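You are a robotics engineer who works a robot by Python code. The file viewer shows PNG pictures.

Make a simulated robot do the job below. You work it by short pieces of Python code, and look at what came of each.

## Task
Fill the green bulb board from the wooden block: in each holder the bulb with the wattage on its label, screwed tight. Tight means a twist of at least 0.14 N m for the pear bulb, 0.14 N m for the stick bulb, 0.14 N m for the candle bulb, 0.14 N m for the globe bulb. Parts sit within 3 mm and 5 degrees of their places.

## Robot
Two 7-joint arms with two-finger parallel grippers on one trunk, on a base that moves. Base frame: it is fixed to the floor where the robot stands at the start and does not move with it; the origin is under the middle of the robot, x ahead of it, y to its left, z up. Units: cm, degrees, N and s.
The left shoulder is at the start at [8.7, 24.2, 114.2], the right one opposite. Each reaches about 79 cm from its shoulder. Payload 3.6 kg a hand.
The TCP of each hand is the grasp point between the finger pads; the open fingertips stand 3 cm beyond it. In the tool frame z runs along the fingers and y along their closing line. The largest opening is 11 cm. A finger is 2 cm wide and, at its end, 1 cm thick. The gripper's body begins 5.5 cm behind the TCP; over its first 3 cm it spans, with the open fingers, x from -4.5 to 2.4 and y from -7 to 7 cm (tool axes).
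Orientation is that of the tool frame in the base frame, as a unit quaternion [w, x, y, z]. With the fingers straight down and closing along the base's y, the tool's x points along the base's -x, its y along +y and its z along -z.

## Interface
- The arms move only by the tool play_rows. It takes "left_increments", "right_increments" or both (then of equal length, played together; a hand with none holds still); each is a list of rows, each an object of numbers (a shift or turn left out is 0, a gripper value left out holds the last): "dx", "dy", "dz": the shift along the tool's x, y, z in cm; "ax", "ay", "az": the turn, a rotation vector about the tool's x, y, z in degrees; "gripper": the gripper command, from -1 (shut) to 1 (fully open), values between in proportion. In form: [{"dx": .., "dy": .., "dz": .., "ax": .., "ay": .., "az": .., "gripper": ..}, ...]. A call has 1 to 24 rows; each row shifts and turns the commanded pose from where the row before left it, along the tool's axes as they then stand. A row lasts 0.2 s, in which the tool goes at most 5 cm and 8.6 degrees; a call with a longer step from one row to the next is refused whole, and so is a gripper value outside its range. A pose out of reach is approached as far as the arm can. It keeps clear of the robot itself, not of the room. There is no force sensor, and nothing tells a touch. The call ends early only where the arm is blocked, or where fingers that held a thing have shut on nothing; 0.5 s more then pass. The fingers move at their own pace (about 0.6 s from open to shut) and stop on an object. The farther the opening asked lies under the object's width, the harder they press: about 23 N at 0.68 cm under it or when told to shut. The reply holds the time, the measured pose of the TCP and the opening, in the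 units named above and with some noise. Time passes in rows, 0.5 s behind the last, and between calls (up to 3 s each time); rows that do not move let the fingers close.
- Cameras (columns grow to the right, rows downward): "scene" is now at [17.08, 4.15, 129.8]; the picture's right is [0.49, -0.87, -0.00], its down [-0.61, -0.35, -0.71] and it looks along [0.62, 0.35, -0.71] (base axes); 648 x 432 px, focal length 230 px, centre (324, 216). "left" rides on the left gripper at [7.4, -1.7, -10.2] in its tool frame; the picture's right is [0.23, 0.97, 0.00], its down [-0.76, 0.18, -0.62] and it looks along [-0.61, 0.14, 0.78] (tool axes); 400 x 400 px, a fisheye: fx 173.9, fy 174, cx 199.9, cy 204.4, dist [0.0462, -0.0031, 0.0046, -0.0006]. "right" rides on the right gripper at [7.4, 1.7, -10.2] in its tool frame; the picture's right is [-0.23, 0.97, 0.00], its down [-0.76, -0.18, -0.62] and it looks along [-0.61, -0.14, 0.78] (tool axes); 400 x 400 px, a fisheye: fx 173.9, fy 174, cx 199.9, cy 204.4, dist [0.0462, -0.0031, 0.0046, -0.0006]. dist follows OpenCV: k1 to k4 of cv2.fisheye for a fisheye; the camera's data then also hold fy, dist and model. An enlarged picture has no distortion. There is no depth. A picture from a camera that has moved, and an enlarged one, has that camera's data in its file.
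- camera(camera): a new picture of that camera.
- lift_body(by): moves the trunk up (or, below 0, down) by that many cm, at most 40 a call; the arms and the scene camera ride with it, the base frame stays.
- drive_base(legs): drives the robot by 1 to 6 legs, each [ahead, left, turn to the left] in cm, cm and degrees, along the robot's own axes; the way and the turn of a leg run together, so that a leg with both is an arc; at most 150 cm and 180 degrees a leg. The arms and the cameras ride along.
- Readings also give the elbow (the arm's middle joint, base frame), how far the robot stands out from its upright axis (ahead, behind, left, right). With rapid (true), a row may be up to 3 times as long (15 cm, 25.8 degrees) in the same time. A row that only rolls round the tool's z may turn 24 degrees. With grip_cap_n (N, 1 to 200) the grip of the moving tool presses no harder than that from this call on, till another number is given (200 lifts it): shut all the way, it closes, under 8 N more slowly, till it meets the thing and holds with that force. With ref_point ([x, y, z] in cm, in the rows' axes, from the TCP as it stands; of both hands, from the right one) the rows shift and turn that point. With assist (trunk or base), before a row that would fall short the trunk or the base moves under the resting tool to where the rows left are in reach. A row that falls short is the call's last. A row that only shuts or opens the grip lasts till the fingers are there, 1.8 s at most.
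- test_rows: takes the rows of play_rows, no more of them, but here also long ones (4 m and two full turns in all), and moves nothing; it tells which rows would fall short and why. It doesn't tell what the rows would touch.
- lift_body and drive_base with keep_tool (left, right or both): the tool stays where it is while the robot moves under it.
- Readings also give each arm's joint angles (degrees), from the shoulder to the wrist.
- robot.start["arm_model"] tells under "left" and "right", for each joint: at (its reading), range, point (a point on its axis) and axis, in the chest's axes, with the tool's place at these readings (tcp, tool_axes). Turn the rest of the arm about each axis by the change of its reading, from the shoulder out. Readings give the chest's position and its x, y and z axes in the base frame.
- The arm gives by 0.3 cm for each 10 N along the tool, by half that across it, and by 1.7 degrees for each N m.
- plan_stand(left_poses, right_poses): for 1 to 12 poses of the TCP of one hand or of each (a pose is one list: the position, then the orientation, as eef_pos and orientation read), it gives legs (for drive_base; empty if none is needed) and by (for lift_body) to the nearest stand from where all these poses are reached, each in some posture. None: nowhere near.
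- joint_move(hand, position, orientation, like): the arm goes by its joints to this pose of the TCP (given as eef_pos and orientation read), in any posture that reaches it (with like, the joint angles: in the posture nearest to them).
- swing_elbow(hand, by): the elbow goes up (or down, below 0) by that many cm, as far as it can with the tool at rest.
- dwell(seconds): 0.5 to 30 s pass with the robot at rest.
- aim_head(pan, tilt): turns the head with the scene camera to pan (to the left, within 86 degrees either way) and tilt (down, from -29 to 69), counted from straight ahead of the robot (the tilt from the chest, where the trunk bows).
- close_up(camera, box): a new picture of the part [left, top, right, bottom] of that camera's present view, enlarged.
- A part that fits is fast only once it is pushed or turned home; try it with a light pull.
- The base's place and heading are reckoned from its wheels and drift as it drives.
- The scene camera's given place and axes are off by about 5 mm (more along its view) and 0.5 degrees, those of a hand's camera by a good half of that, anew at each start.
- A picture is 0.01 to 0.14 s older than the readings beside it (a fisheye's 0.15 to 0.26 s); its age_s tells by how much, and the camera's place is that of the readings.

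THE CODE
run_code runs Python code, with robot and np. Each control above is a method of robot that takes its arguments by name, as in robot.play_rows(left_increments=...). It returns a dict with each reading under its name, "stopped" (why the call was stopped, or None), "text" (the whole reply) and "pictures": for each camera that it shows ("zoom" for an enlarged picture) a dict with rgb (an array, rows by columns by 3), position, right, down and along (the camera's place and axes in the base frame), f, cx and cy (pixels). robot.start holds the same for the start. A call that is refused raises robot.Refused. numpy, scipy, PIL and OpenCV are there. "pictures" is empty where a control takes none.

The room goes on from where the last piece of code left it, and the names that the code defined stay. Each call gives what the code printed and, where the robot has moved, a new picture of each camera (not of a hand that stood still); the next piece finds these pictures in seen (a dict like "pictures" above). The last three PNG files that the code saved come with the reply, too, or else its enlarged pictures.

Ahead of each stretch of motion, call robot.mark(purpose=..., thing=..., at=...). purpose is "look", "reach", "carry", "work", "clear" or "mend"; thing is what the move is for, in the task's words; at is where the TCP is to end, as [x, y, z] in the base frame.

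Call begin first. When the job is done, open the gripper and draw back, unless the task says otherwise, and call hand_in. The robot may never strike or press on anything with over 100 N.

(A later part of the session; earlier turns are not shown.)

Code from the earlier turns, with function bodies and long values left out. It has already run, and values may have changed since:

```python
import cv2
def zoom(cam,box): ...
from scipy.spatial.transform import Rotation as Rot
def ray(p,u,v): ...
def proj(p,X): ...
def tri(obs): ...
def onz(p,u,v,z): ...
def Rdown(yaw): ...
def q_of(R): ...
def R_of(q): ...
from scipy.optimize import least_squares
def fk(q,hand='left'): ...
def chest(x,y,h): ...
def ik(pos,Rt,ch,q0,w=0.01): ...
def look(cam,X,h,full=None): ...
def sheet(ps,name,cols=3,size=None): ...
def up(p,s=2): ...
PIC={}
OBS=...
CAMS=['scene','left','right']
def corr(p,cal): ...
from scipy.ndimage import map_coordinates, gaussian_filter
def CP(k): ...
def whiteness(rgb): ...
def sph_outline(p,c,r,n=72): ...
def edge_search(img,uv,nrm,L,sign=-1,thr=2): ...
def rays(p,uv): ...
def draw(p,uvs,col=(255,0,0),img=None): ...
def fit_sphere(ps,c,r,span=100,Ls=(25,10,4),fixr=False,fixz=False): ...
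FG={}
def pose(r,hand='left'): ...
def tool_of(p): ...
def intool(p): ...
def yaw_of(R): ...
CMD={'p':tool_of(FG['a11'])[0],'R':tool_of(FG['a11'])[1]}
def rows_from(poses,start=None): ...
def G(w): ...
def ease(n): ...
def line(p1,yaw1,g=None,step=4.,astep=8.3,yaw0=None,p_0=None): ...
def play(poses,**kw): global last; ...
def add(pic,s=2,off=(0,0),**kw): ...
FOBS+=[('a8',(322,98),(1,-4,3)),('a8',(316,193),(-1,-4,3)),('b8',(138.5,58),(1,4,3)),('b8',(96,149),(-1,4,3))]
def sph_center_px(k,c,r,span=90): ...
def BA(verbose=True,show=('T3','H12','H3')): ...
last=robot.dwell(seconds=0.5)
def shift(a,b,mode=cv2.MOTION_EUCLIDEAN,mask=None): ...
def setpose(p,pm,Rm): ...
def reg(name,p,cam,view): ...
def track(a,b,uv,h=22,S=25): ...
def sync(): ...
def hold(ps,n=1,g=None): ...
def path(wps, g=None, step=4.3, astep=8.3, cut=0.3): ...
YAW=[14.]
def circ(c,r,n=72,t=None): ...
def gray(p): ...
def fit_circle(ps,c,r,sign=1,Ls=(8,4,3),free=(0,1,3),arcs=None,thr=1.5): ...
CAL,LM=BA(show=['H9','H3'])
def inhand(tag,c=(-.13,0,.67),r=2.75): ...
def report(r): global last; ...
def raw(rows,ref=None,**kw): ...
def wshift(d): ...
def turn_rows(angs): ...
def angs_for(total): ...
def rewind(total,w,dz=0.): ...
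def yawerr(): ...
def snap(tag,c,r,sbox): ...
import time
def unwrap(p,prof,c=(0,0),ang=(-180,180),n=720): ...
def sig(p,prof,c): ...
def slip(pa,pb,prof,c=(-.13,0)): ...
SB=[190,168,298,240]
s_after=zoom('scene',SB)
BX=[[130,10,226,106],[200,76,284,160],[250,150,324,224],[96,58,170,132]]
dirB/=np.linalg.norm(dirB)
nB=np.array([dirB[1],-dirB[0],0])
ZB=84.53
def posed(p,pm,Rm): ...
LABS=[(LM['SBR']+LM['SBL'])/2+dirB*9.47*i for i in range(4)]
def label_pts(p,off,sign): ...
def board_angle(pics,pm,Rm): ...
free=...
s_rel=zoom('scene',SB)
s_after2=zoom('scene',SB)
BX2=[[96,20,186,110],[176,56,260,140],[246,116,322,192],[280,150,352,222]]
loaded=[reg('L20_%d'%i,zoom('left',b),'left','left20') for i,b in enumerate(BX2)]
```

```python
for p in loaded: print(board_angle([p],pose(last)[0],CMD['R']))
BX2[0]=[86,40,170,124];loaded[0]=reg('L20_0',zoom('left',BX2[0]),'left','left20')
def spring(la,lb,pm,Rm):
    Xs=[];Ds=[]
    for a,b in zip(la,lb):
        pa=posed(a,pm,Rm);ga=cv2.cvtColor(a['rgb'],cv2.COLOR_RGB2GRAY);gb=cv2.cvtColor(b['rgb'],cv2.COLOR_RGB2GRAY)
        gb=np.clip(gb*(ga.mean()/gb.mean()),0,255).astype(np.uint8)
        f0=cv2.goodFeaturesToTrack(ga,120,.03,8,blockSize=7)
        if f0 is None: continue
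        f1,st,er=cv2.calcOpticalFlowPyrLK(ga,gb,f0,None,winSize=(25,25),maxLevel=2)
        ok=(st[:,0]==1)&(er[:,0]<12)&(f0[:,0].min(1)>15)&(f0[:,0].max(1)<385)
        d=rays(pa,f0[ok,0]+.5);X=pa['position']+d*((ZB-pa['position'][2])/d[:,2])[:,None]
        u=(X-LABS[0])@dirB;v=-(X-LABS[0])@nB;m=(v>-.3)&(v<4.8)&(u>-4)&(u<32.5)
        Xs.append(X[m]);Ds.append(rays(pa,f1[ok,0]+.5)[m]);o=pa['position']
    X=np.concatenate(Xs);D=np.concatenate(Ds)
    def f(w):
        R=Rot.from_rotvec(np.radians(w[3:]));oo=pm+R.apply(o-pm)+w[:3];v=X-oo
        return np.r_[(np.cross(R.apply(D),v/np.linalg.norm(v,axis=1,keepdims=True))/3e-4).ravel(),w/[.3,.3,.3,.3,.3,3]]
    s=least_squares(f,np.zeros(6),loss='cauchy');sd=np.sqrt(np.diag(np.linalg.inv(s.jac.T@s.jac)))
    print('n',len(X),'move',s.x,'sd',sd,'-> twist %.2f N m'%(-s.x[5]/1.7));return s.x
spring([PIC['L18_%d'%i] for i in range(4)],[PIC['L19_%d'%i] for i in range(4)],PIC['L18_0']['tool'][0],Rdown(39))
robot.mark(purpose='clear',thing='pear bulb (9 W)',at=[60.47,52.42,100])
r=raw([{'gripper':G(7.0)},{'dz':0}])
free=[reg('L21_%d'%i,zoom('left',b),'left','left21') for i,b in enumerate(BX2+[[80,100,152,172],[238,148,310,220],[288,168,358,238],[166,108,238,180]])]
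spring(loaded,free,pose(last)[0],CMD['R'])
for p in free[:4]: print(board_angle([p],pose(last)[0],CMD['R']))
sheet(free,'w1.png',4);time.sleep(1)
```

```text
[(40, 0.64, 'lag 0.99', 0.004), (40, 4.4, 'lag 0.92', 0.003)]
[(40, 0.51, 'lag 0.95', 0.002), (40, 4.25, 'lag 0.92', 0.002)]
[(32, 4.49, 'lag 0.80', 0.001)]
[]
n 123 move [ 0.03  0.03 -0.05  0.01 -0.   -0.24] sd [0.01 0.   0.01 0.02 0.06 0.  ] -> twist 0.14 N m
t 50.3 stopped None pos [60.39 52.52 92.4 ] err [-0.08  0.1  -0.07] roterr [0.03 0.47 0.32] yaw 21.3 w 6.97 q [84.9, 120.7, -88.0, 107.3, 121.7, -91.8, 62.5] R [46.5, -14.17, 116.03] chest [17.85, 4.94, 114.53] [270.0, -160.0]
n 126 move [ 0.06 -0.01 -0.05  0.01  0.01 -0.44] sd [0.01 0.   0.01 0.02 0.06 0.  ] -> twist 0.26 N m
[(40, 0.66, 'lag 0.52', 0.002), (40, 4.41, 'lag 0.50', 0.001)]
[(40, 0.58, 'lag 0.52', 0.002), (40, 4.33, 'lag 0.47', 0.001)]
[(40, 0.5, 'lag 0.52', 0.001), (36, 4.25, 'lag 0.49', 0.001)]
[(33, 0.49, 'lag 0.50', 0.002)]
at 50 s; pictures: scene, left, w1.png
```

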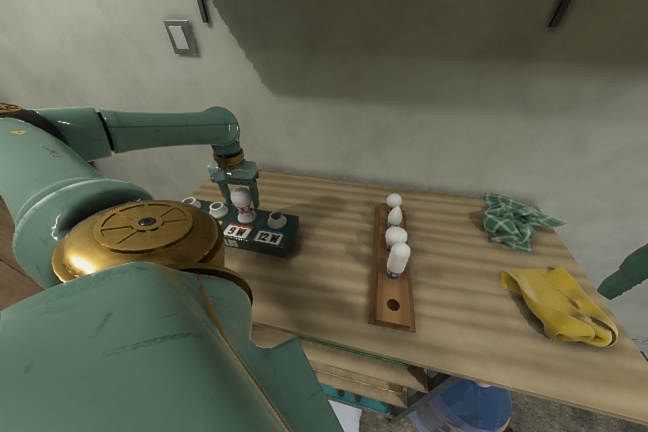

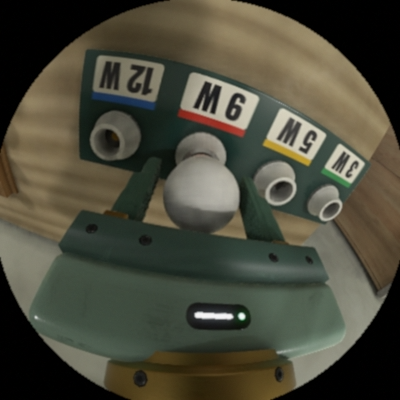

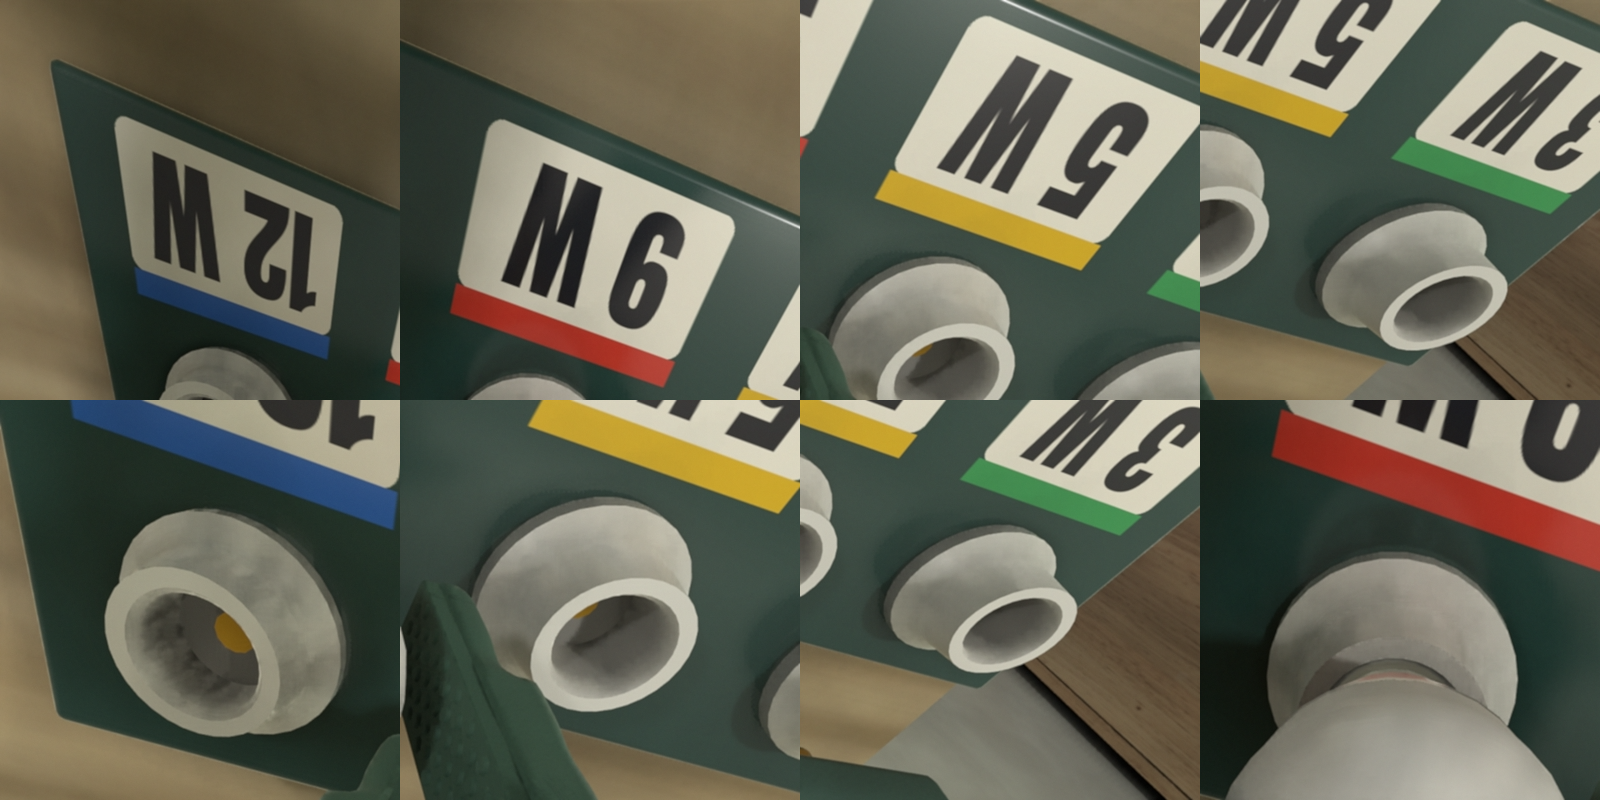

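```python
add('L21_4',s=1,off=(0,400),H12=(193,652),SBR=(74,417),SBL=(394,530))
add('L21_5',s=1,off=(400,400),H5=(615,646),SYR=(528,425),SYL=(779,514))
add('L21_6',s=1,off=(800,400),H3=(1013,630),SGR=(960,479),SGL=(1120,536),SYL=(900,458))
add('L21_1',s=1,off=(400,0),SRR=(450,312),SRL=(665,388))
add('L19_5',s=1,off=(400,400),H3=(594,627),SGR=(589,473),SGL=(696,560),SYL=(545,438))
add('L19_3',s=1,off=(1200,0),H12=(1368,303),SBR=(1313,57),SBL=(1574,268))
add('L7b',s=1,off=(400,0),H12=(591,241),SBR=(689,272),SBL=(470,381))
add('L6b',s=1,H5=(198,221),SYR=(10,285))
del OBS['SYR']['L6b']
for h,k in [('H12','L21_4'),('H5','L21_5'),('H3','L21_6'),('H3','L19_5'),('H12','L19_3'),('H12','L7b'),('H5','L6b')]:
    p=CP(k);c=onz(p,*OBS[h][k],87.15)
    x,e,im=fit_circle([p],c,1.48,Ls=(5,3,3));uv=proj(p,x[:3])[0];print(h,k,x,e,uv-OBS[h][k]);OBS[h][k]=tuple(uv)
del OBS['H5']['L6b']
def BA(verbose=True,show=('T3','H12','H3')):
    names=list(OBS);views=sorted({PIC[k]['view'] for n in names for k in OBS[n]})
    used=sorted({k for n in names for k in OBS[n]})
    X0=np.array([tri([(PIC[k],*uv) for k,uv in OBS[n].items()])[0] for n in names])
    def unpack(x):
        cal=dict(m={c:x[6*i:6*i+6] for i,c in enumerate(CAMS)},s=x[18:21],fg=x[21:25],v={v:x[25+6*i:31+6*i] for i,v in enumerate(views)})
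        return cal,dict(zip(names,x[25+6*len(views):].reshape(-1,3)))
    def f(x,rep=False):
        cal,X=unpack(x);res=[];cp={k:corr(PIC[k],cal) for k in used}
        for n in names:
            e=[]
            for k,uv in OBS[n].items():
                o,d=ray(cp[k],*uv);w=X[n]-o;c=d-w/np.linalg.norm(w);res+=list(c/0.0012)
                if rep: e.append((k,round(float(np.linalg.norm(c)*np.linalg.norm(w)),2)))
            if rep: print(n,X[n],max(e,key=lambda a:a[1]))
        fg=cal['fg']
        for k,uv,Xf in FOBS:
            o,d=ray(corr(intool(FG[k]),cal),*uv)
            w=np.array([Xf[0]*(1+fg[0])+fg[3],Xf[1]+np.sign(Xf[1])*fg[1],Xf[2]+fg[2]])-o;res+=list((d-w/np.linalg.norm(w))/0.0015)
        res+=list(fg/[.06,.1,.1,.05])
        res+=list((X['H9'][:2]-[60.45,52.42])/.04)
        for g in 'TPSH':
            z=np.array([X[n][2] for n in names if n[0]==g]);res+=list((z-z.mean())/0.02)
        res+=list(cal['m']['scene']/[.35,.35,.6,.35,.35,.35])
        for c in CAMS[1:]: res+=list(cal['m'][c]/[.2,.2,.3,.2,.2,.2])
        res+=list(cal['s']/[.5,.5,.6])
        for v in views: res+=list(cal['v'][v]/([.08]*3+[.17]*3))
        return np.array(res)
    s=least_squares(f,np.r_[np.zeros(25+6*len(views)),X0.ravel()],max_nfev=8)
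    if verbose: f(s.x,True)
    cal,X=unpack(s.x);sd=unpack(np.sqrt(np.diag(np.linalg.inv(s.jac.T@s.jac))))
    print(s.cost,cal['m'],cal['s'],cal['fg']);print('sd',sd[0]['m']['left'],{k:sd[1][k] for k in show});print({k:v for k,v in cal['v'].items() if k[0]=='l'})
    return cal,X
CAL,LM=BA(show=['H9','H3','T3'])
Hs=np.array([LM[h] for h in ['H12','H9','H5','H3']]);print(np.diff(Hs,axis=0),np.linalg.norm(np.diff(Hs,axis=0),axis=1))
for n_,ks,c,r0 in [('stick',['Lblk2','Rblk1','Sblk2'],[64.4,8.75,91.2],1.99),('globe',['Rblk2','Sblk2','b'],[87.56,16.5,86.4],2.27)]:
    x,e,im=fit_sphere([CP(k) for k in ks],c,r0,span=90,Ls=(12,5,3));print(n_,x,e)
print('candle tip',tri([(CP('Sblk2'),994-648,110),(CP('Rblk2'),239,277),(CP('b'),326,109)]))
for k in ['L5c','L6c','L7c','L8c','L9c','L10c']: print(k,fit_sphere([corr(intool(PIC[k]),CAL)],(-.1,0,.4),2.75,span=179,Ls=(12,6,3),fixr=True)[0])
```

```text
H12 L21_4 [63.07 43.55 87.15  1.45] 0.01 [1.14 6.69]
H5 L21_5 [57.57 61.54 87.15  1.47] 0.001 [-2.05  3.  ]
H3 L21_6 [54.81 70.6  87.15  1.48] 0.001 [-1.79  2.72]
H3 L19_5 [54.89 70.54 87.15  1.47] 0.001 [-1.13  1.48]
H12 L19_3 [63.12 43.42 87.15  1.43] 0.01 [1.72 7.75]
H12 L7b [62.71 43.3  87.15  1.45] 0.009 [-2.25  3.54]
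H5 L6b [58.24 61.5  87.15  1.43] 0.014 [0.51 7.04]
T1 [51.94  8.3  82.46] ('Rblk1', 0.17)
T2 [54.22  1.66 82.47] ('a', 0.07)
T3 [90.01 21.06 82.46] ('Rblk2', 0.1)
T4 [92.37 14.45 82.46] ('b', 0.04)
P1 [51.49  9.75 80.5 ] ('Rblk1', 0.13)
P2 [54.71  0.26 80.5 ] ('a', 0.06)
P3 [89.52 22.43 80.5 ] ('Sblk2', 0.07)
P4 [92.87 13.09 80.5 ] ('b', 0.11)
SBL [58.75 45.73 84.83] ('L7b', 0.09)
SBR [60.73 39.   84.88] ('L7b', 0.1)
SRR [58.03 48.04 84.85] ('Lb2', 0.07)
SRL [56.02 54.84 84.86] ('Lb2', 0.11)
SYR [55.28 57.13 84.85] ('Lb2', 0.05)
SYL [53.27 63.9  84.85] ('Lb2', 0.05)
SGR [52.56 66.23 84.86] ('i', 0.02)
H12 [63.09 43.3  87.5 ] ('L2b', 0.05)
H9 [60.39 52.41 87.49] ('g', 0.05)
H5 [57.63 61.49 87.5 ] ('S4b', 0.03)
H3 [54.91 70.58 87.5 ] ('S4b', 0.03)
cpear [56.85  6.26 87.92] ('Rblk1', 0.1)
SGL [50.54 73.01 84.86] ('L21_6', 0.01)
82.11569551145811 {'scene': array([ 0.57, -0.44, -0.84,  0.02,  0.21,  0.11]), 'left': array([-0.09,  0.02,  0.08, -0.06,  0.03, -0.29]), 'right': array([ 0.1 ,  0.04,  0.  , -0.2 ,  0.12,  0.23])} [0.03 0.14 0.22] [-0.04  0.1   0.05  0.  ]
sd [0.03 0.07 0.1  0.12 0.1  0.07] {'H9': array([0.03, 0.03, 0.12]), 'H3': array([0.06, 0.1 , 0.12]), 'T3': array([0.18, 0.09, 0.15])}
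{'left0': array([-0.01, -0.02, -0.01,  0.06, -0.02,  0.08]), 'left1': array([ 0.01, -0.  ,  0.08,  0.08, -0.01,  0.16]), 'left19': array([-0.01,  0.02,  0.01, -0.06, -0.05,  0.07]), 'left2': array([ 0.01, -0.  , -0.01,  0.03, -0.12,  0.08]), 'left21': array([-0.07,  0.03, -0.03, -0.08, -0.19,  0.11]), 'left4': array([-0.01,  0.04,  0.02, -0.1 , -0.06,  0.06]), 'left7': array([-0.07, -0.13, -0.06,  0.08,  0.32, -0.58])}
[[-2.69  9.11 -0.01]
 [-2.77  9.08  0.01]
 [-2.72  9.09 -0.  ]] [9.5  9.49 9.49]
stick [64.41  8.81 91.54  1.99] 0.022174215138231368
globe [87.67 16.53 86.73  2.26] 0.012509816574018728
candle tip (array([79.39, 13.92, 91.46]), [0.04, 0.04, 0.06])
L5c [ 0.06 -0.03  0.28  2.75]
L6c [ 0.01 -0.03  0.11  2.75]
L7c [ 0.18 -0.14  0.09  2.75]
L8c [ 0.05 -0.01  0.21  2.75]
L9c [ 0.   -0.01 -0.13  2.75]
L10c [-0.03  0.01  0.34  2.75]
at 50 s; pictures: none, as the robot has not moved
```

```python
H={12:np.array([63.15,43.32]),9:np.array([60.43,52.42]),5:np.array([57.68,61.50]),3:np.array([54.95,70.60])}
YAW[0]=yaw_of(CMD['R']);print(YAW)
def go(ps,yaw,**kw):
    t=robot.test_rows(left_increments=rows_from(ps))
    if 'every row is in reach' not in t['text']: print(t['text']);raise RuntimeError('not in reach')
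    r=robot.play_rows(left_increments=rows_from(ps),**kw);CMD.update(p=np.array(ps[-1][0],float),R=ps[-1][1]);YAW[0]=yaw;print(len(ps),'rows')
    return report(r)
ps=hold(path([[60.47,52.42,98,21],[61.5,51,101,22],[86.5,17.8,99,34],[87.6,16.5,93.5,35]],g=G(7.0)),2)
for p_ in ps[:5]: print(p_[0])
robot.mark(purpose='reach',thing='globe bulb (5 W)',at=[87.6,16.5,87.3])
r=go(ps,35)
p=reg('L22a',zoom('left',[160,112,244,196]),'left','left22')
x,e,im=fit_sphere([CP('L22a')],[87.6,16.5,86.73],2.26,span=150,Ls=(25,10,4,3),fixr=True);print(x,e)
x2,e,im2=fit_sphere([CP(k) for k in ['L22a','Rblk2','Sblk2']],x[:3],2.26,span=100,Ls=(8,4,3));print(x2,e)
sheet(im+im2,'x1.png',4);time.sleep(1)
```

```text
[np.float64(21.00000000000002)]
[60.47 52.41 94.98]
[60.87 51.87 99.09]
[ 63.16  48.81 100.13]
[ 65.67  45.47 100.27]
[ 68.18  42.13 100.29]
16 rows
t 54.4 stopped None pos [87.62 16.41 93.29] err [ 0.02 -0.09 -0.21] roterr [0.11 0.03 0.28] yaw 35.3 w 6.97 q [84.7, 37.0, -51.7, 46.0, 104.5, -125.0, 108.7] R [46.53, -14.19, 116.01] chest [17.87, 4.92, 114.53] [280.0, -60.0]
[87.17 16.37 86.94  2.26] 0.005309101284269868
[87.16 16.37 87.24  2.13] 0.02817040311527519
at 54 s; pictures: scene, left
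```

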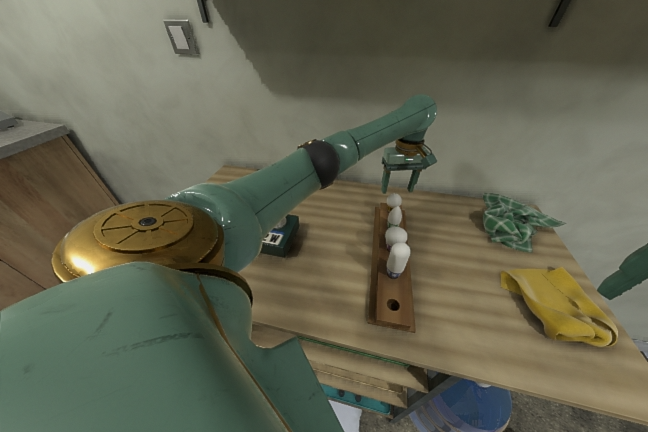

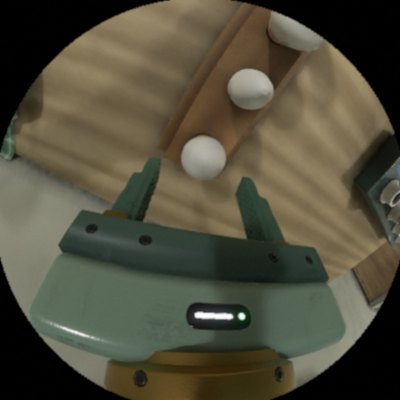

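```python
reg('L22b',zoom('left',[214,54,286,126]),'left','left22')
reg('L22c',zoom('left',[146,116,218,188]),'left','left22')
reg('S22',zoom('scene',[345,160,453,232]),'scene','scene1')
reg('R22',zoom('right',[318,140,386,208]),'right','right1');setpose(PIC['R22'],*PIC['Rblk2']['tool'])
pt,Rt=pose(last);pts=pt+Rt.apply([[a,s*3.5,z] for a in(-1,1) for s in (-1,1) for z in np.arange(-2,3.1,.5)])
ol=lambda k,c,r_:draw(CP(k),proj(CP(k),np.r_[sph_outline(CP(k),c,r_)[0],pts]))
sheet([up(im[0]),up(PIC['L22b']),up(PIC['L22c']),up(ol('R22',x[:3],2.26))],'y1.png',2)
sheet([up(ol('S22',x[:3],2.26))],'y2.png',1);time.sleep(1)
```

```text
at 54 s; pictures: y1.png, y2.png
```

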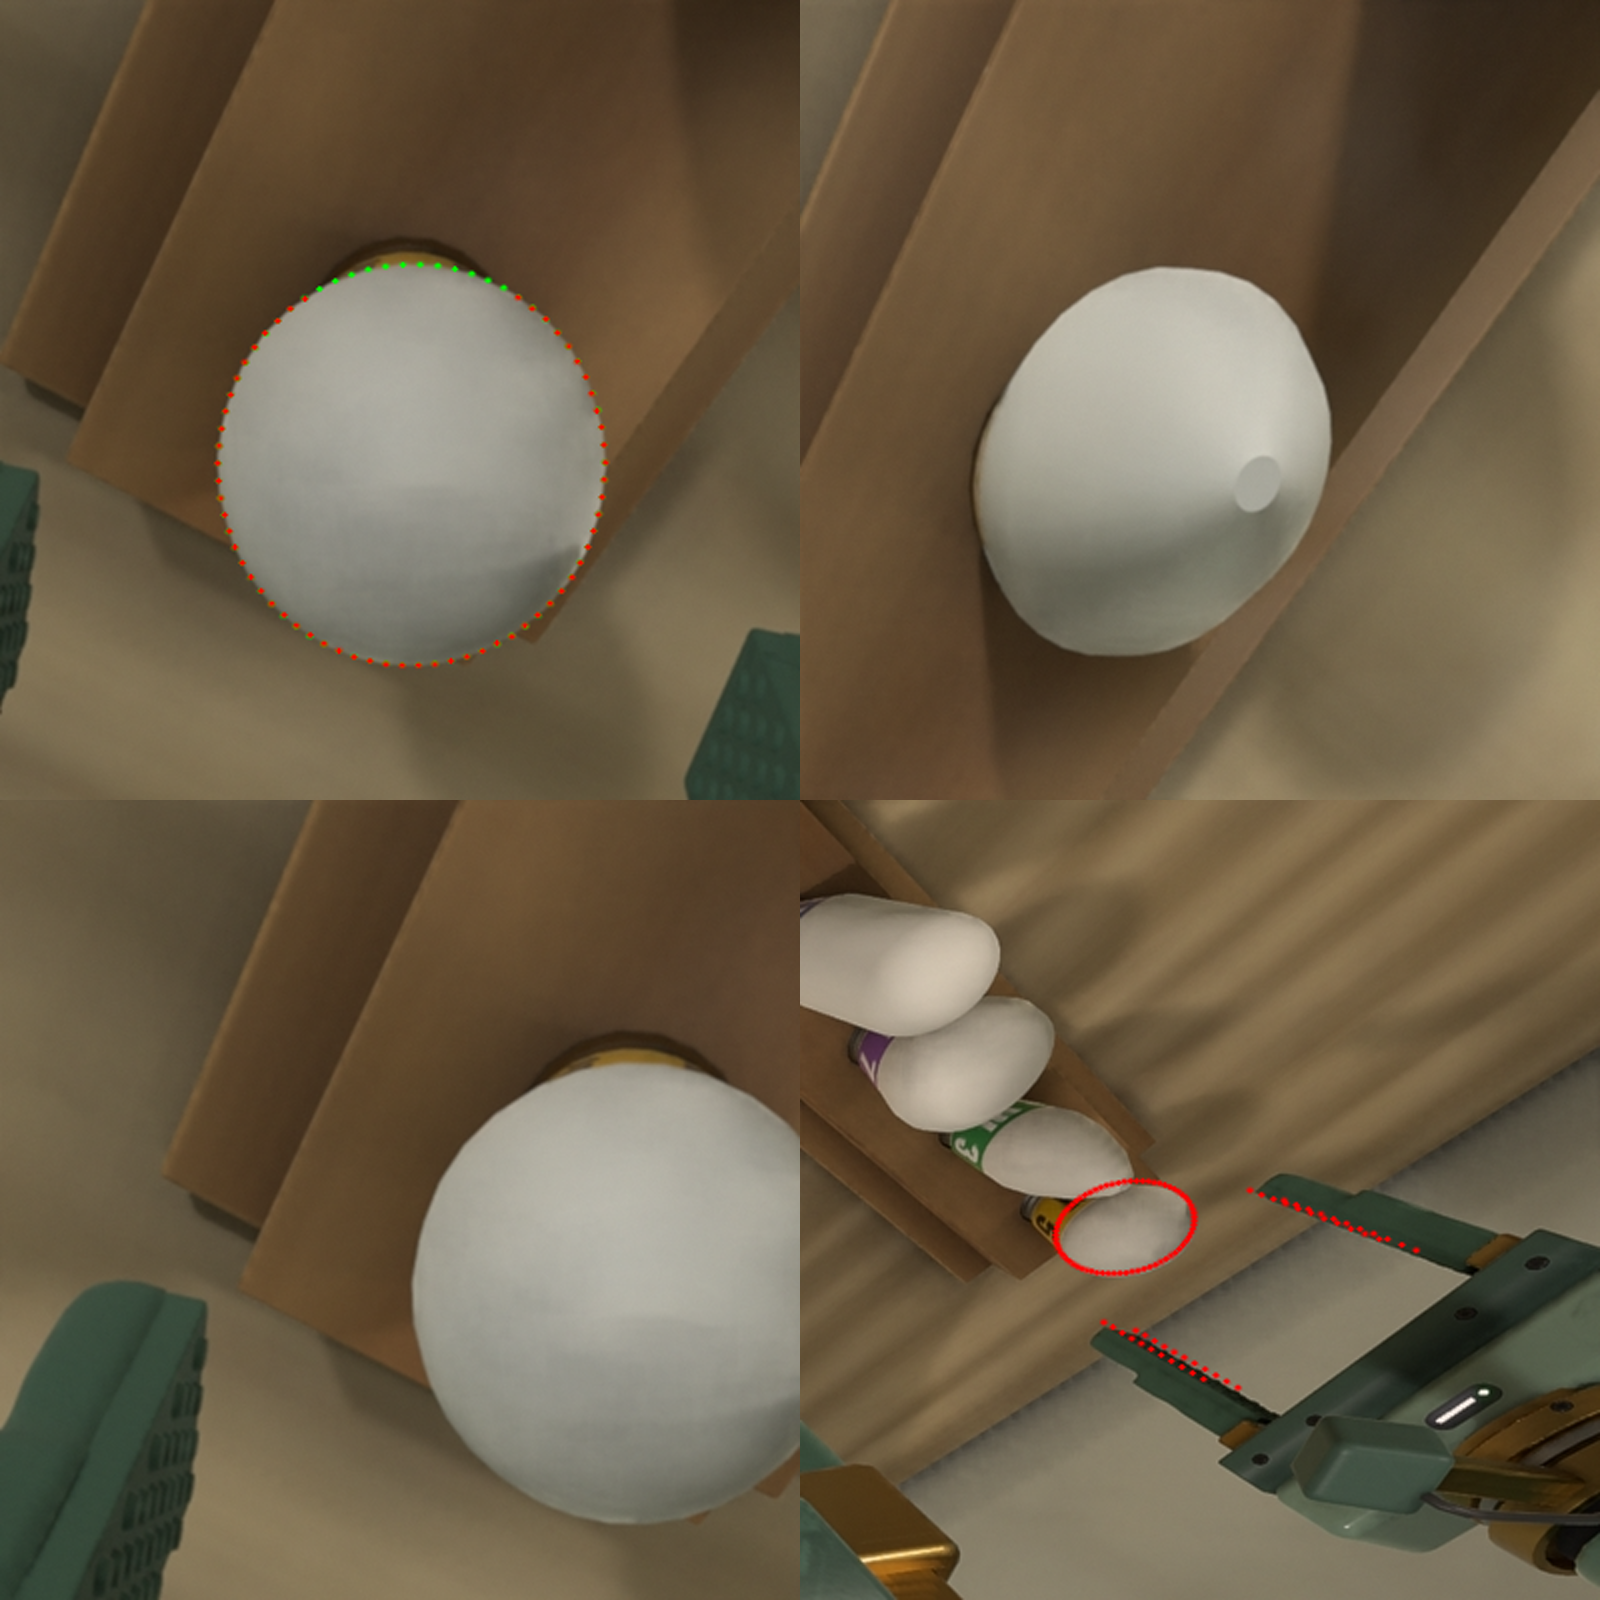

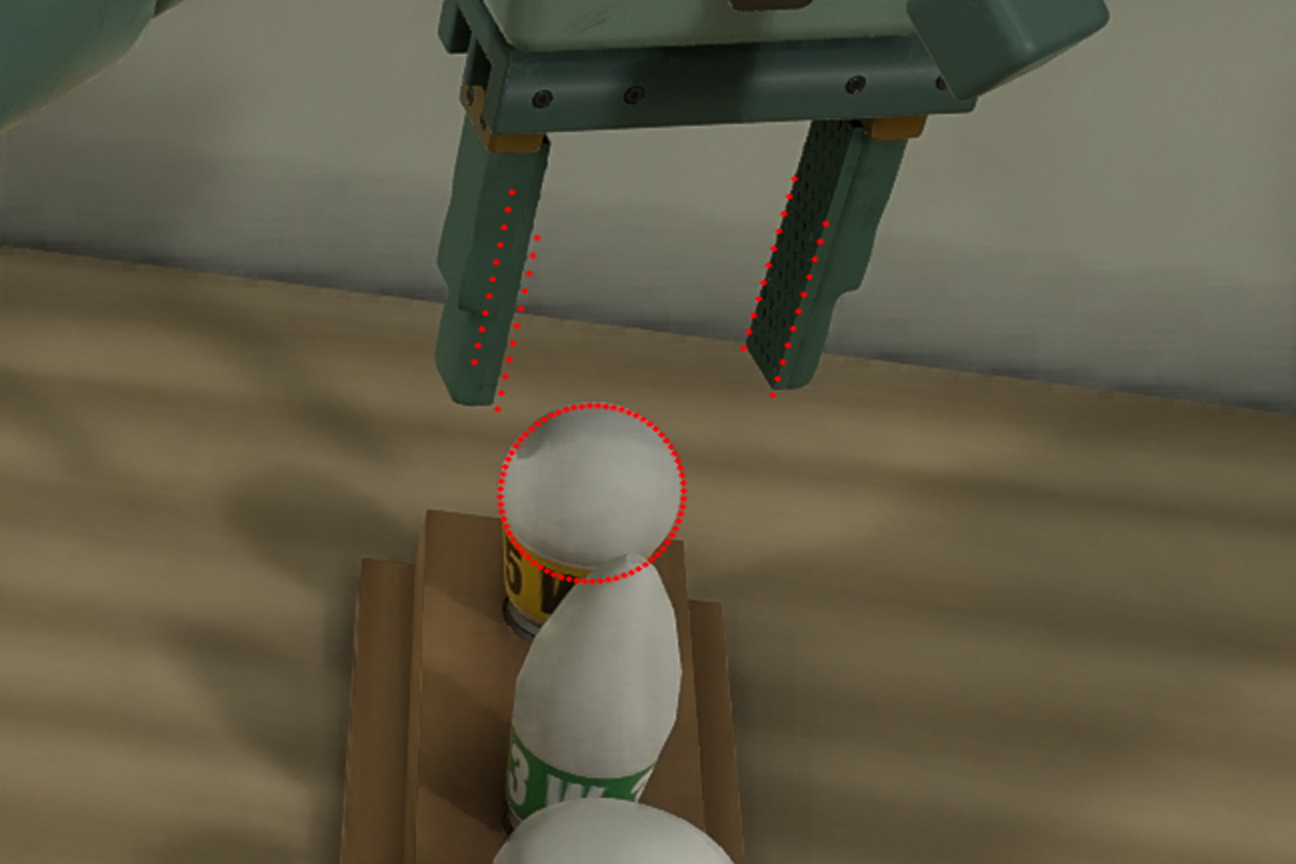

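```python
print('hole near edge',onz(CP('L22a'),205,118.5,82.46),'T4',onz(CP('L22a'),34,229,82.46),'P4',onz(CP('L22c'),81,187,80.5),'P3',onz(CP('L22a'),267,322,80.5))
print('candle tip',tri([(CP('L22b'),228.5,242),(CP('S22'),633/2,559/2)]),onz(CP('L22b'),228.5,242,91.5))
off=pose(last)[0]-CMD['p'];tgt=np.array([87.18,16.37,87.5])
robot.mark(purpose='reach',thing='globe bulb (5 W)',at=tgt.tolist())
r=go(hold(path([list(tgt-off)+[35]],step=2.5),1,-1),35,grip_cap_n=200)
im=inhand('L23c',c=(0,0,.55),r=2.26)
reg('L23a',zoom('left',[166,118,238,190]),'left','left23')
sheet([im,PIC['L23a'],zoom('scene',[345,160,453,232])],'z1.png',3);time.sleep(1)
```

```text
hole near edge [86.21 15.34 82.46] T4 [92.08 14.36 82.46] P4 [92.55 12.94 80.5 ] P3 [89.37 22.45 80.5 ]
candle tip (array([79.57, 13.84, 91.21]), [0.1, 0.1]) [79.64 13.67 91.5 ]
4 rows
t 56.4 stopped None pos [87.21 16.48 87.67] err [ 0.05  0.02 -0.04] roterr [0.07 0.14 0.28] yaw 35.3 w 4.19 q [78.8, 36.5, -51.5, 45.4, 98.8, -116.0, 103.4] R [46.53, -14.18, 116.02] chest [17.87, 4.92, 114.53] [270.0, -70.0]
in hand [ 0.11 -0.01  0.64  2.26] 0.005
at 56 s; pictures: scene, left, z1.png
```

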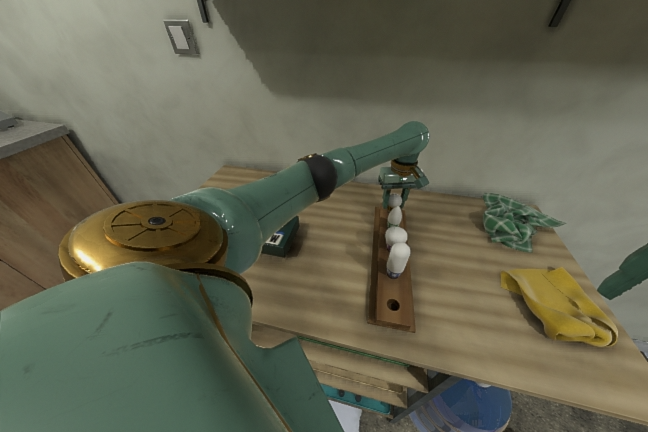

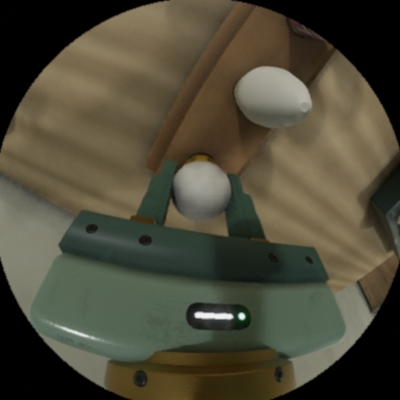

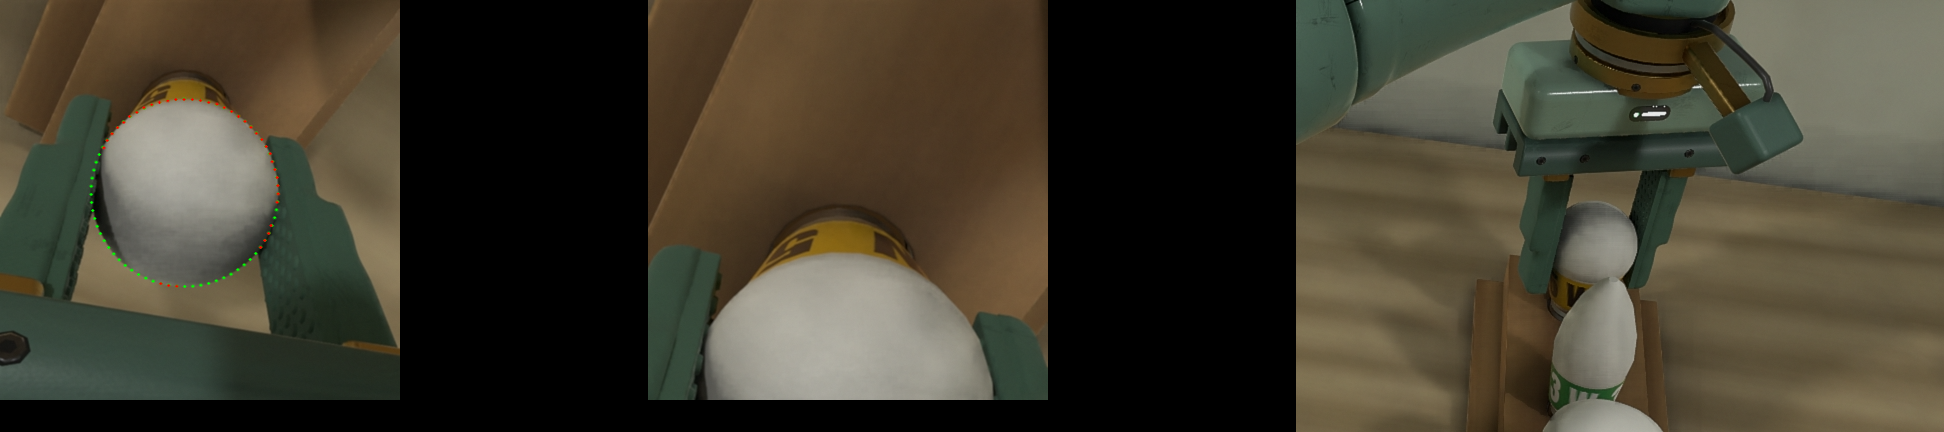

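```python
reg('L23b',zoom('left',[222,50,320,148]),'left','left23')
ps=hold(path([list(CMD['p'][:2])+[92,35],[86.5,19,98,39],[68,60,100,138],[58.3,61.5,98.5,149],[57.72,61.48,95.3,150]],step=4.6),2)
for p_ in ps: print(p_[0],round(yaw_of(p_[1])),round(np.linalg.norm(p_[0][:2]-H[9]),1))
robot.mark(purpose='carry',thing='globe bulb (5 W)',at=[57.68,61.5,93.2])
r=go(ps,150)
SB5=[164,164,272,236]
reg('L24a',zoom('left',[166,118,238,190]),'left','left24');reg('S24',zoom('scene',SB5),'scene','scene1')
pt,Rt=pose(last)
x,e,im=fit_circle([CP('L24a')],[*H[5],87.5],1.48,arcs=[110],Ls=(12,5,3));print('H5 rim',x,e,Rt.inv().apply(x[:3]-pt));ims=im
x,e,im=fit_circle([CP('L24a')],[*H[5],85.25],2.69,sign=-1,arcs=[110],Ls=(12,5,3));print('H5 foot',x,e,Rt.inv().apply(x[:3]-pt));ims+=im
ims+=[inhand('L24c',c=(.1,0,.64),r=2.26),PIC['S24']]
sheet([up(i,1.5) for i in ims],'a2.png',2);time.sleep(1)
```

```text
[87.15 16.52 90.35] 35 44.8
[86.87 17.57 94.61] 37 43.7
[85.57 20.77 96.51] 44 40.4
[84.09 24.16 97.29] 52 36.9
[82.61 27.51 97.86] 60 33.4
[81.13 30.85 98.31] 68 29.9
[79.65 34.17 98.64] 76 26.5
[78.16 37.48 98.89] 84 23.2
[76.67 40.78 99.06] 92 20.0
[75.09 44.04 99.2 ] 100 16.9
[73.41 47.25 99.32] 107 14.0
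[71.61 50.42 99.41] 115 11.4
[69.68 53.54 99.47] 123 9.3
[67.57 56.59 99.49] 131 8.3
[65.12 59.5  99.43] 139 8.5
[61.28 61.03 98.84] 146 8.7
[58.26 61.46 97.19] 149 9.3
[57.72 61.48 95.3 ] 150 9.5
[57.72 61.48 95.3 ] 150 9.5
[57.72 61.48 95.3 ] 150 9.5
20 rows
t 60.6 stopped None pos [57.54 61.4  95.5 ] err [-0.18 -0.08  0.2 ] roterr [-0.19  0.17  0.2 ] yaw 150.2 w 4.19 q [66.0, 127.8, -82.4, 94.9, 133.3, -81.3, 165.8] R [46.51, -14.18, 116.01] chest [17.85, 4.93, 114.56] [360.0, -40.0]
H5 rim [57.7  61.44 87.5   1.48] 0.002 [ 0.13 -0.15  8.  ]
H5 foot [57.63 61.45 85.25  2.7 ] 0.004 [ 0.07 -0.13 10.25]
in hand [ 0.14 -0.03  0.6   2.26] 0.008
at 61 s; pictures: scene, left, a2.png
```

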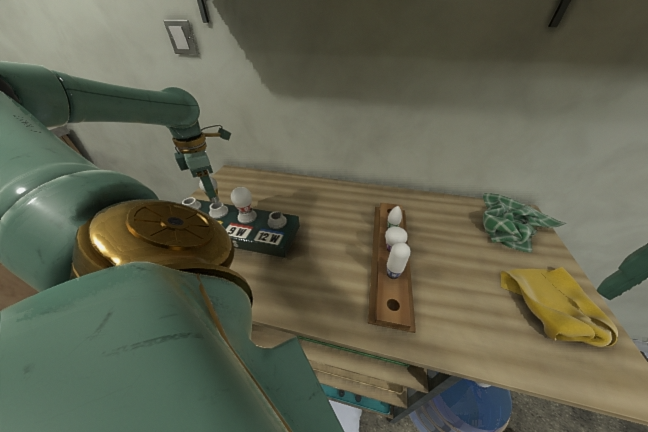

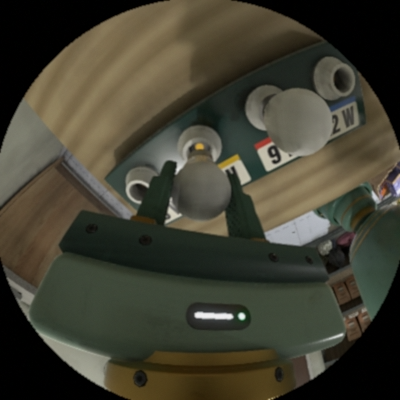

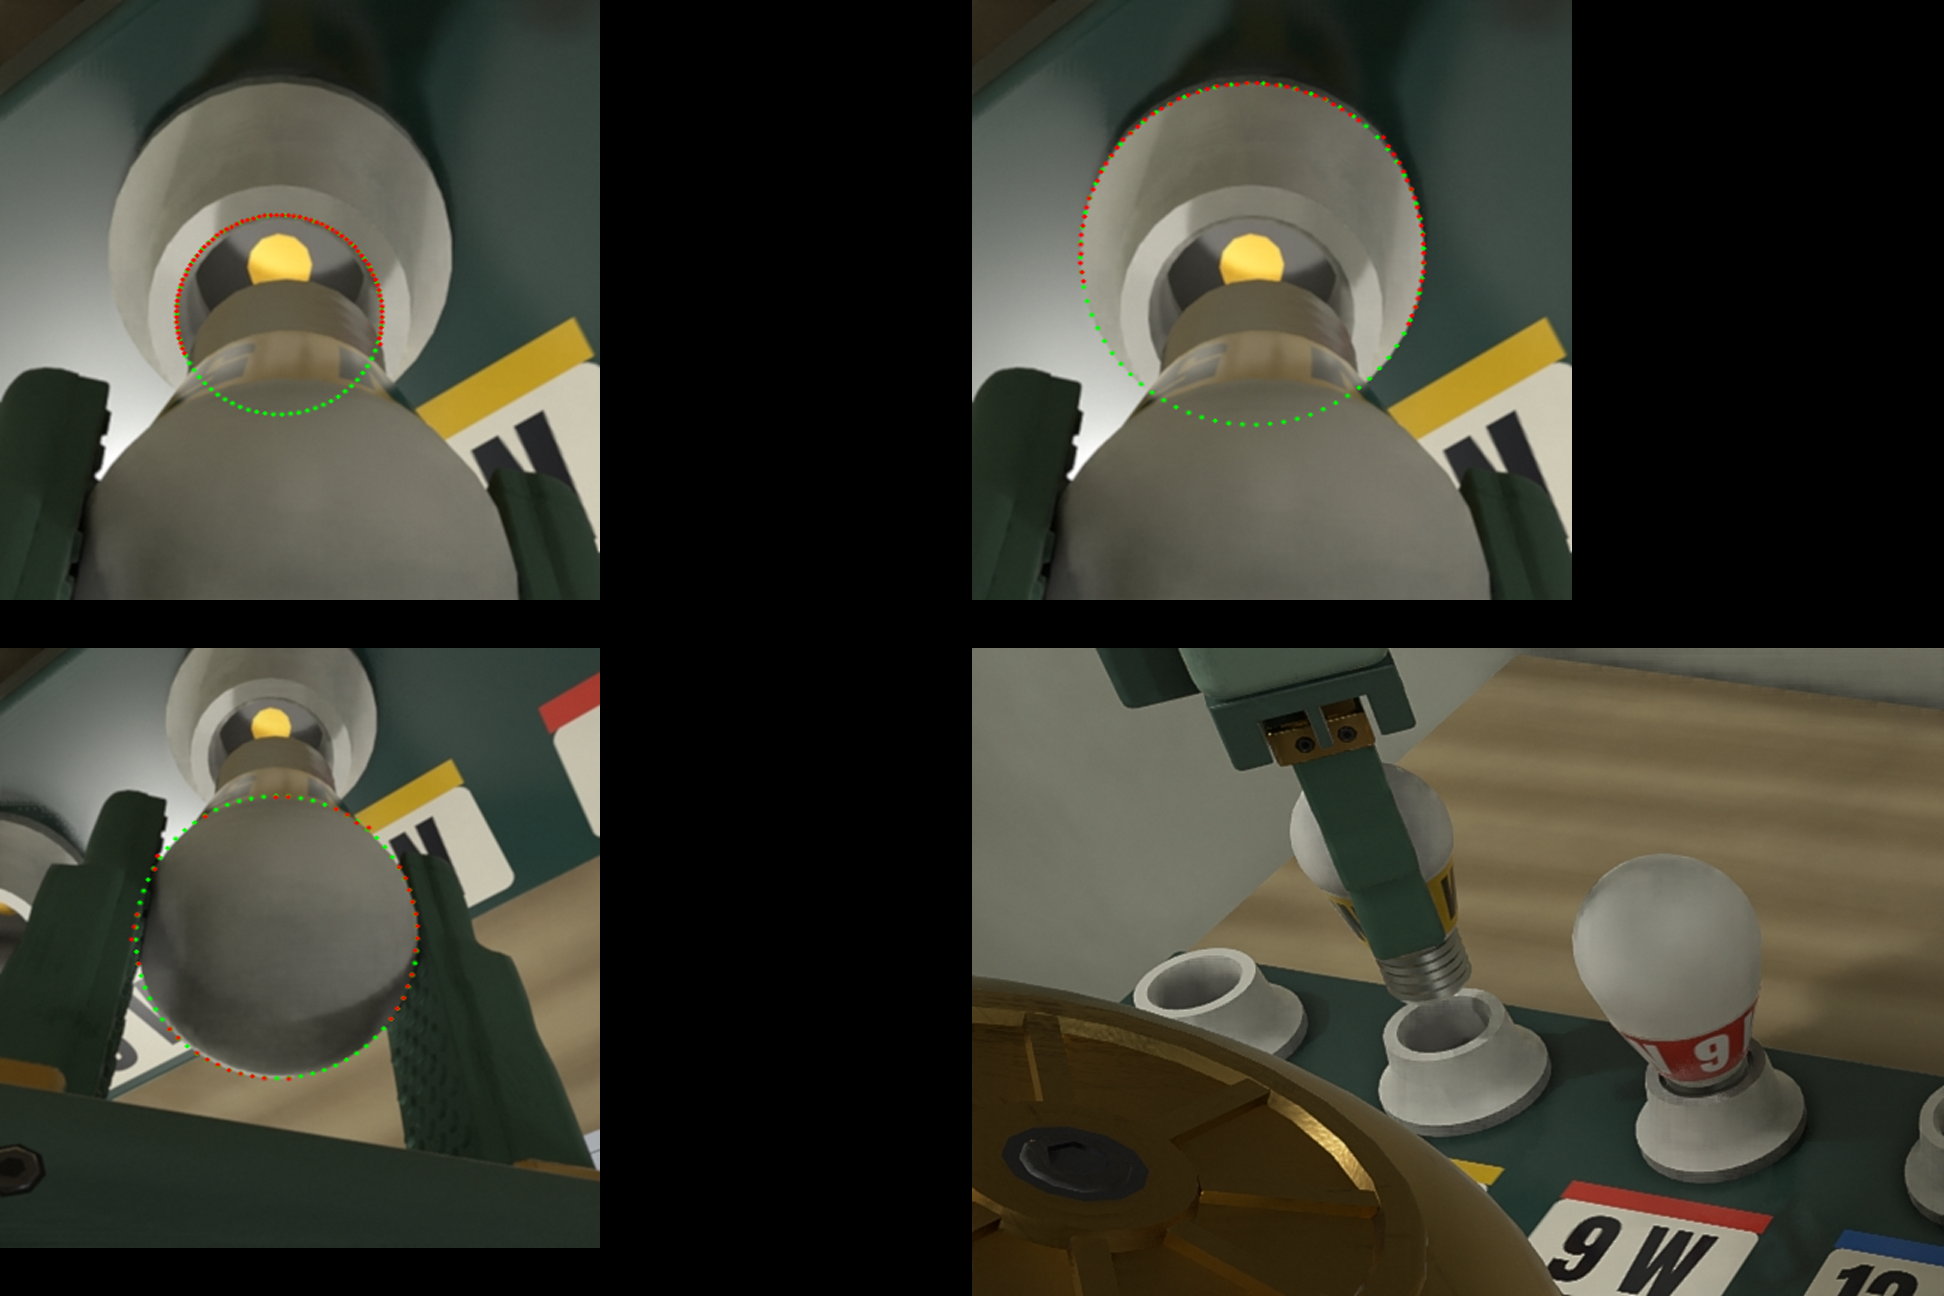

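```python
def capfit(lk,sk,h,c0):
    pt,Rt=pose(last);pl=CP(lk);ps_=CP(sk)
    xr,e,_=fit_circle([pl],[*H[h],87.5],1.48,arcs=[110],Ls=(12,5,3))
    xs,e2,_=fit_circle([ps_],[*H[h],87.5],1.48,arcs=[120],Ls=(4,3,3),free=(0,1))
    d=proj(ps_,xs[:3])[0]-proj(ps_,xr[:3])[0];ps_['cx']+=d[0];ps_['cy']+=d[1]
    x,e3,im=fit_circle([pl,ps_],pt+Rt.apply(c0),1.3,sign=0,free=(0,1,2),arcs=[55,70],Ls=(8,4,3),thr=1)
    a=Rt.inv().apply(xr[:3]-pt);b=Rt.inv().apply(x[:3]-pt);print('rim',a,xr[3].round(3),'cap',b,e3,'scene shift',d,'to go',a-b+[0,0,.46]);return a,b,im
a,b,im=capfit('L24a','S24',5,[.12,0,6.15]);sheet([up(i,1.5) for i in im],'b2.png',2)
print(robot.test_rows(left_increments=[{'dy':-.13,'dz':2.45}]+turn_rows(angs_for(368)))['text'])
```

```text
rim [ 0.13 -0.15  8.  ] 1.479 cap [ 0.19 -0.06  5.99] 0.007 scene shift [-0.09  1.53] to go [-0.07 -0.1   2.47]
every row is in reach
at 61 s; pictures: scene, b2.png
```

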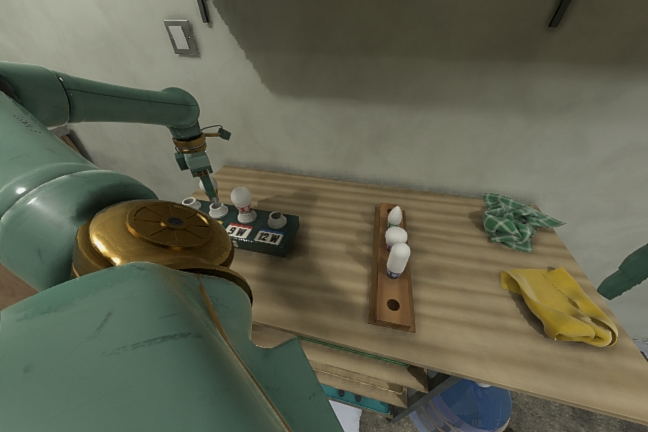

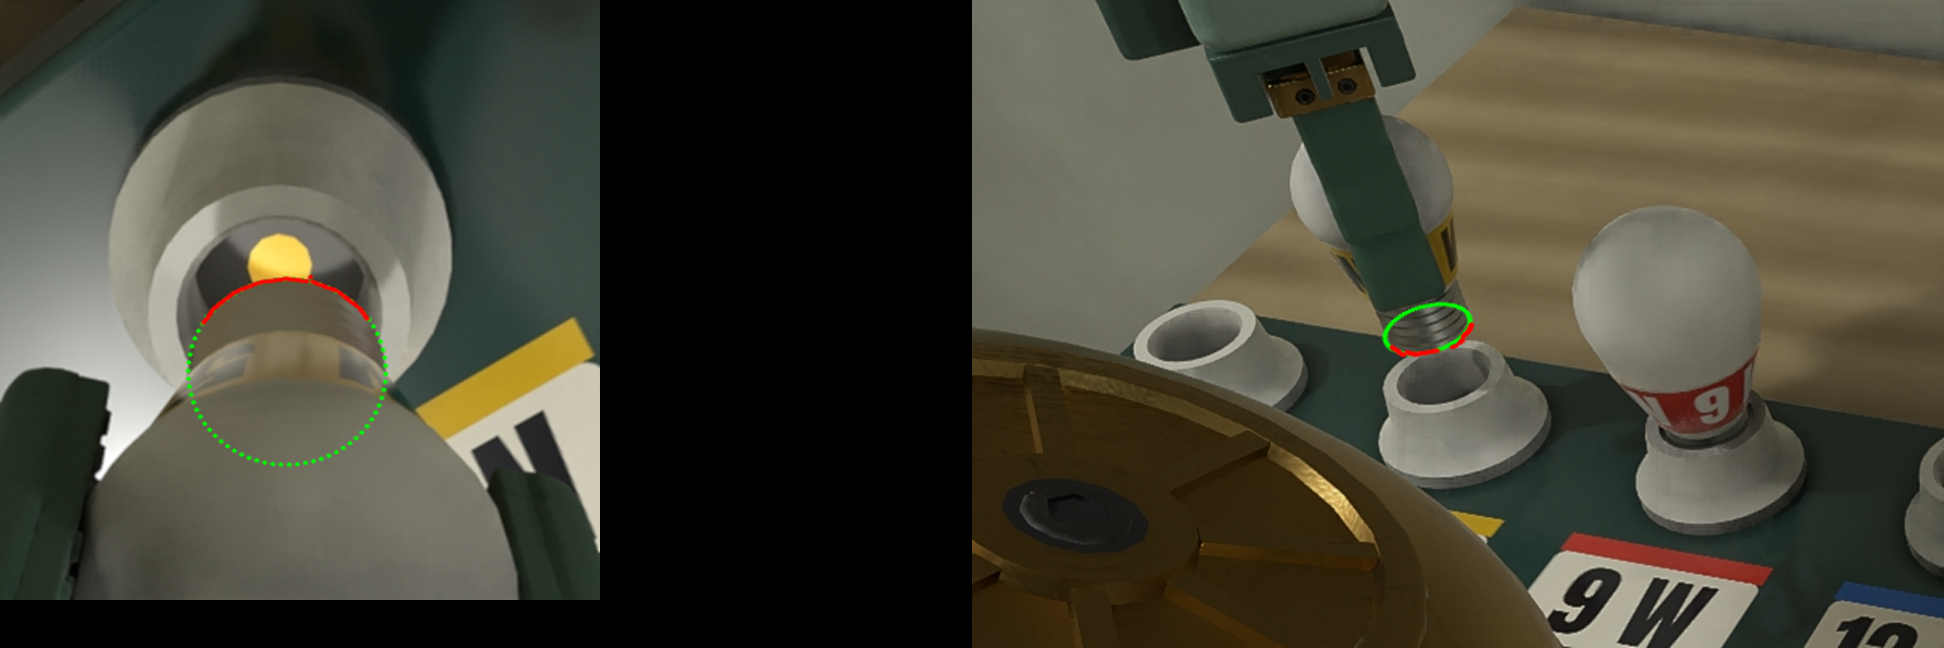

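```python
r=raw([{'dx':-.03,'dy':-.11,'dz':.7},{'dz':.95},{'dz':.6},{'dz':.3}])
LB=[166,118,238,190]
def state(tag,sb):
    a=reg('L%sa'%tag,zoom('left',LB),'left','left%s'%tag);s=reg('S%s'%tag,zoom('scene',sb),'scene','scene1')
    return [a,s]
ims=state(25,SB5)
assert not r['stopped'] and (pose(r)[0]-CMD['p'])[2]<.6
robot.mark(purpose='work',thing='globe bulb (5 W)',at=[57.68,61.5,92.0])
r=raw(turn_rows(angs_for(368)),ref=[.08,0,0])
ims+=state(26,SB5)
sheet(ims,'c2.png',2);time.sleep(1)
```

```text
t 61.7 stopped None pos [57.56 61.61 93.07] err [-0.19  0.02  0.32] roterr [-0.19  0.17  0.2 ] yaw 150.2 w 4.19 q [66.9, 125.7, -86.2, 93.9, 131.0, -77.3, 164.2] R [46.35, -14.1, 115.98] chest [17.71, 4.71, 114.71] [360.0, -40.0]
t 65.5 stopped None pos [57.63 61.66 92.81] err [-0.13  0.06  0.43] roterr [0.18 0.18 0.3 ] yaw 142.3 w 4.19 q [143.8, 129.8, -102.0, 94.0, 124.6, -149.3, -167.2] R [46.36, -14.1, 115.98] chest [17.74, 4.72, 114.66] [10.0, -360.0]
at 66 s; pictures: scene, left, c2.png
```

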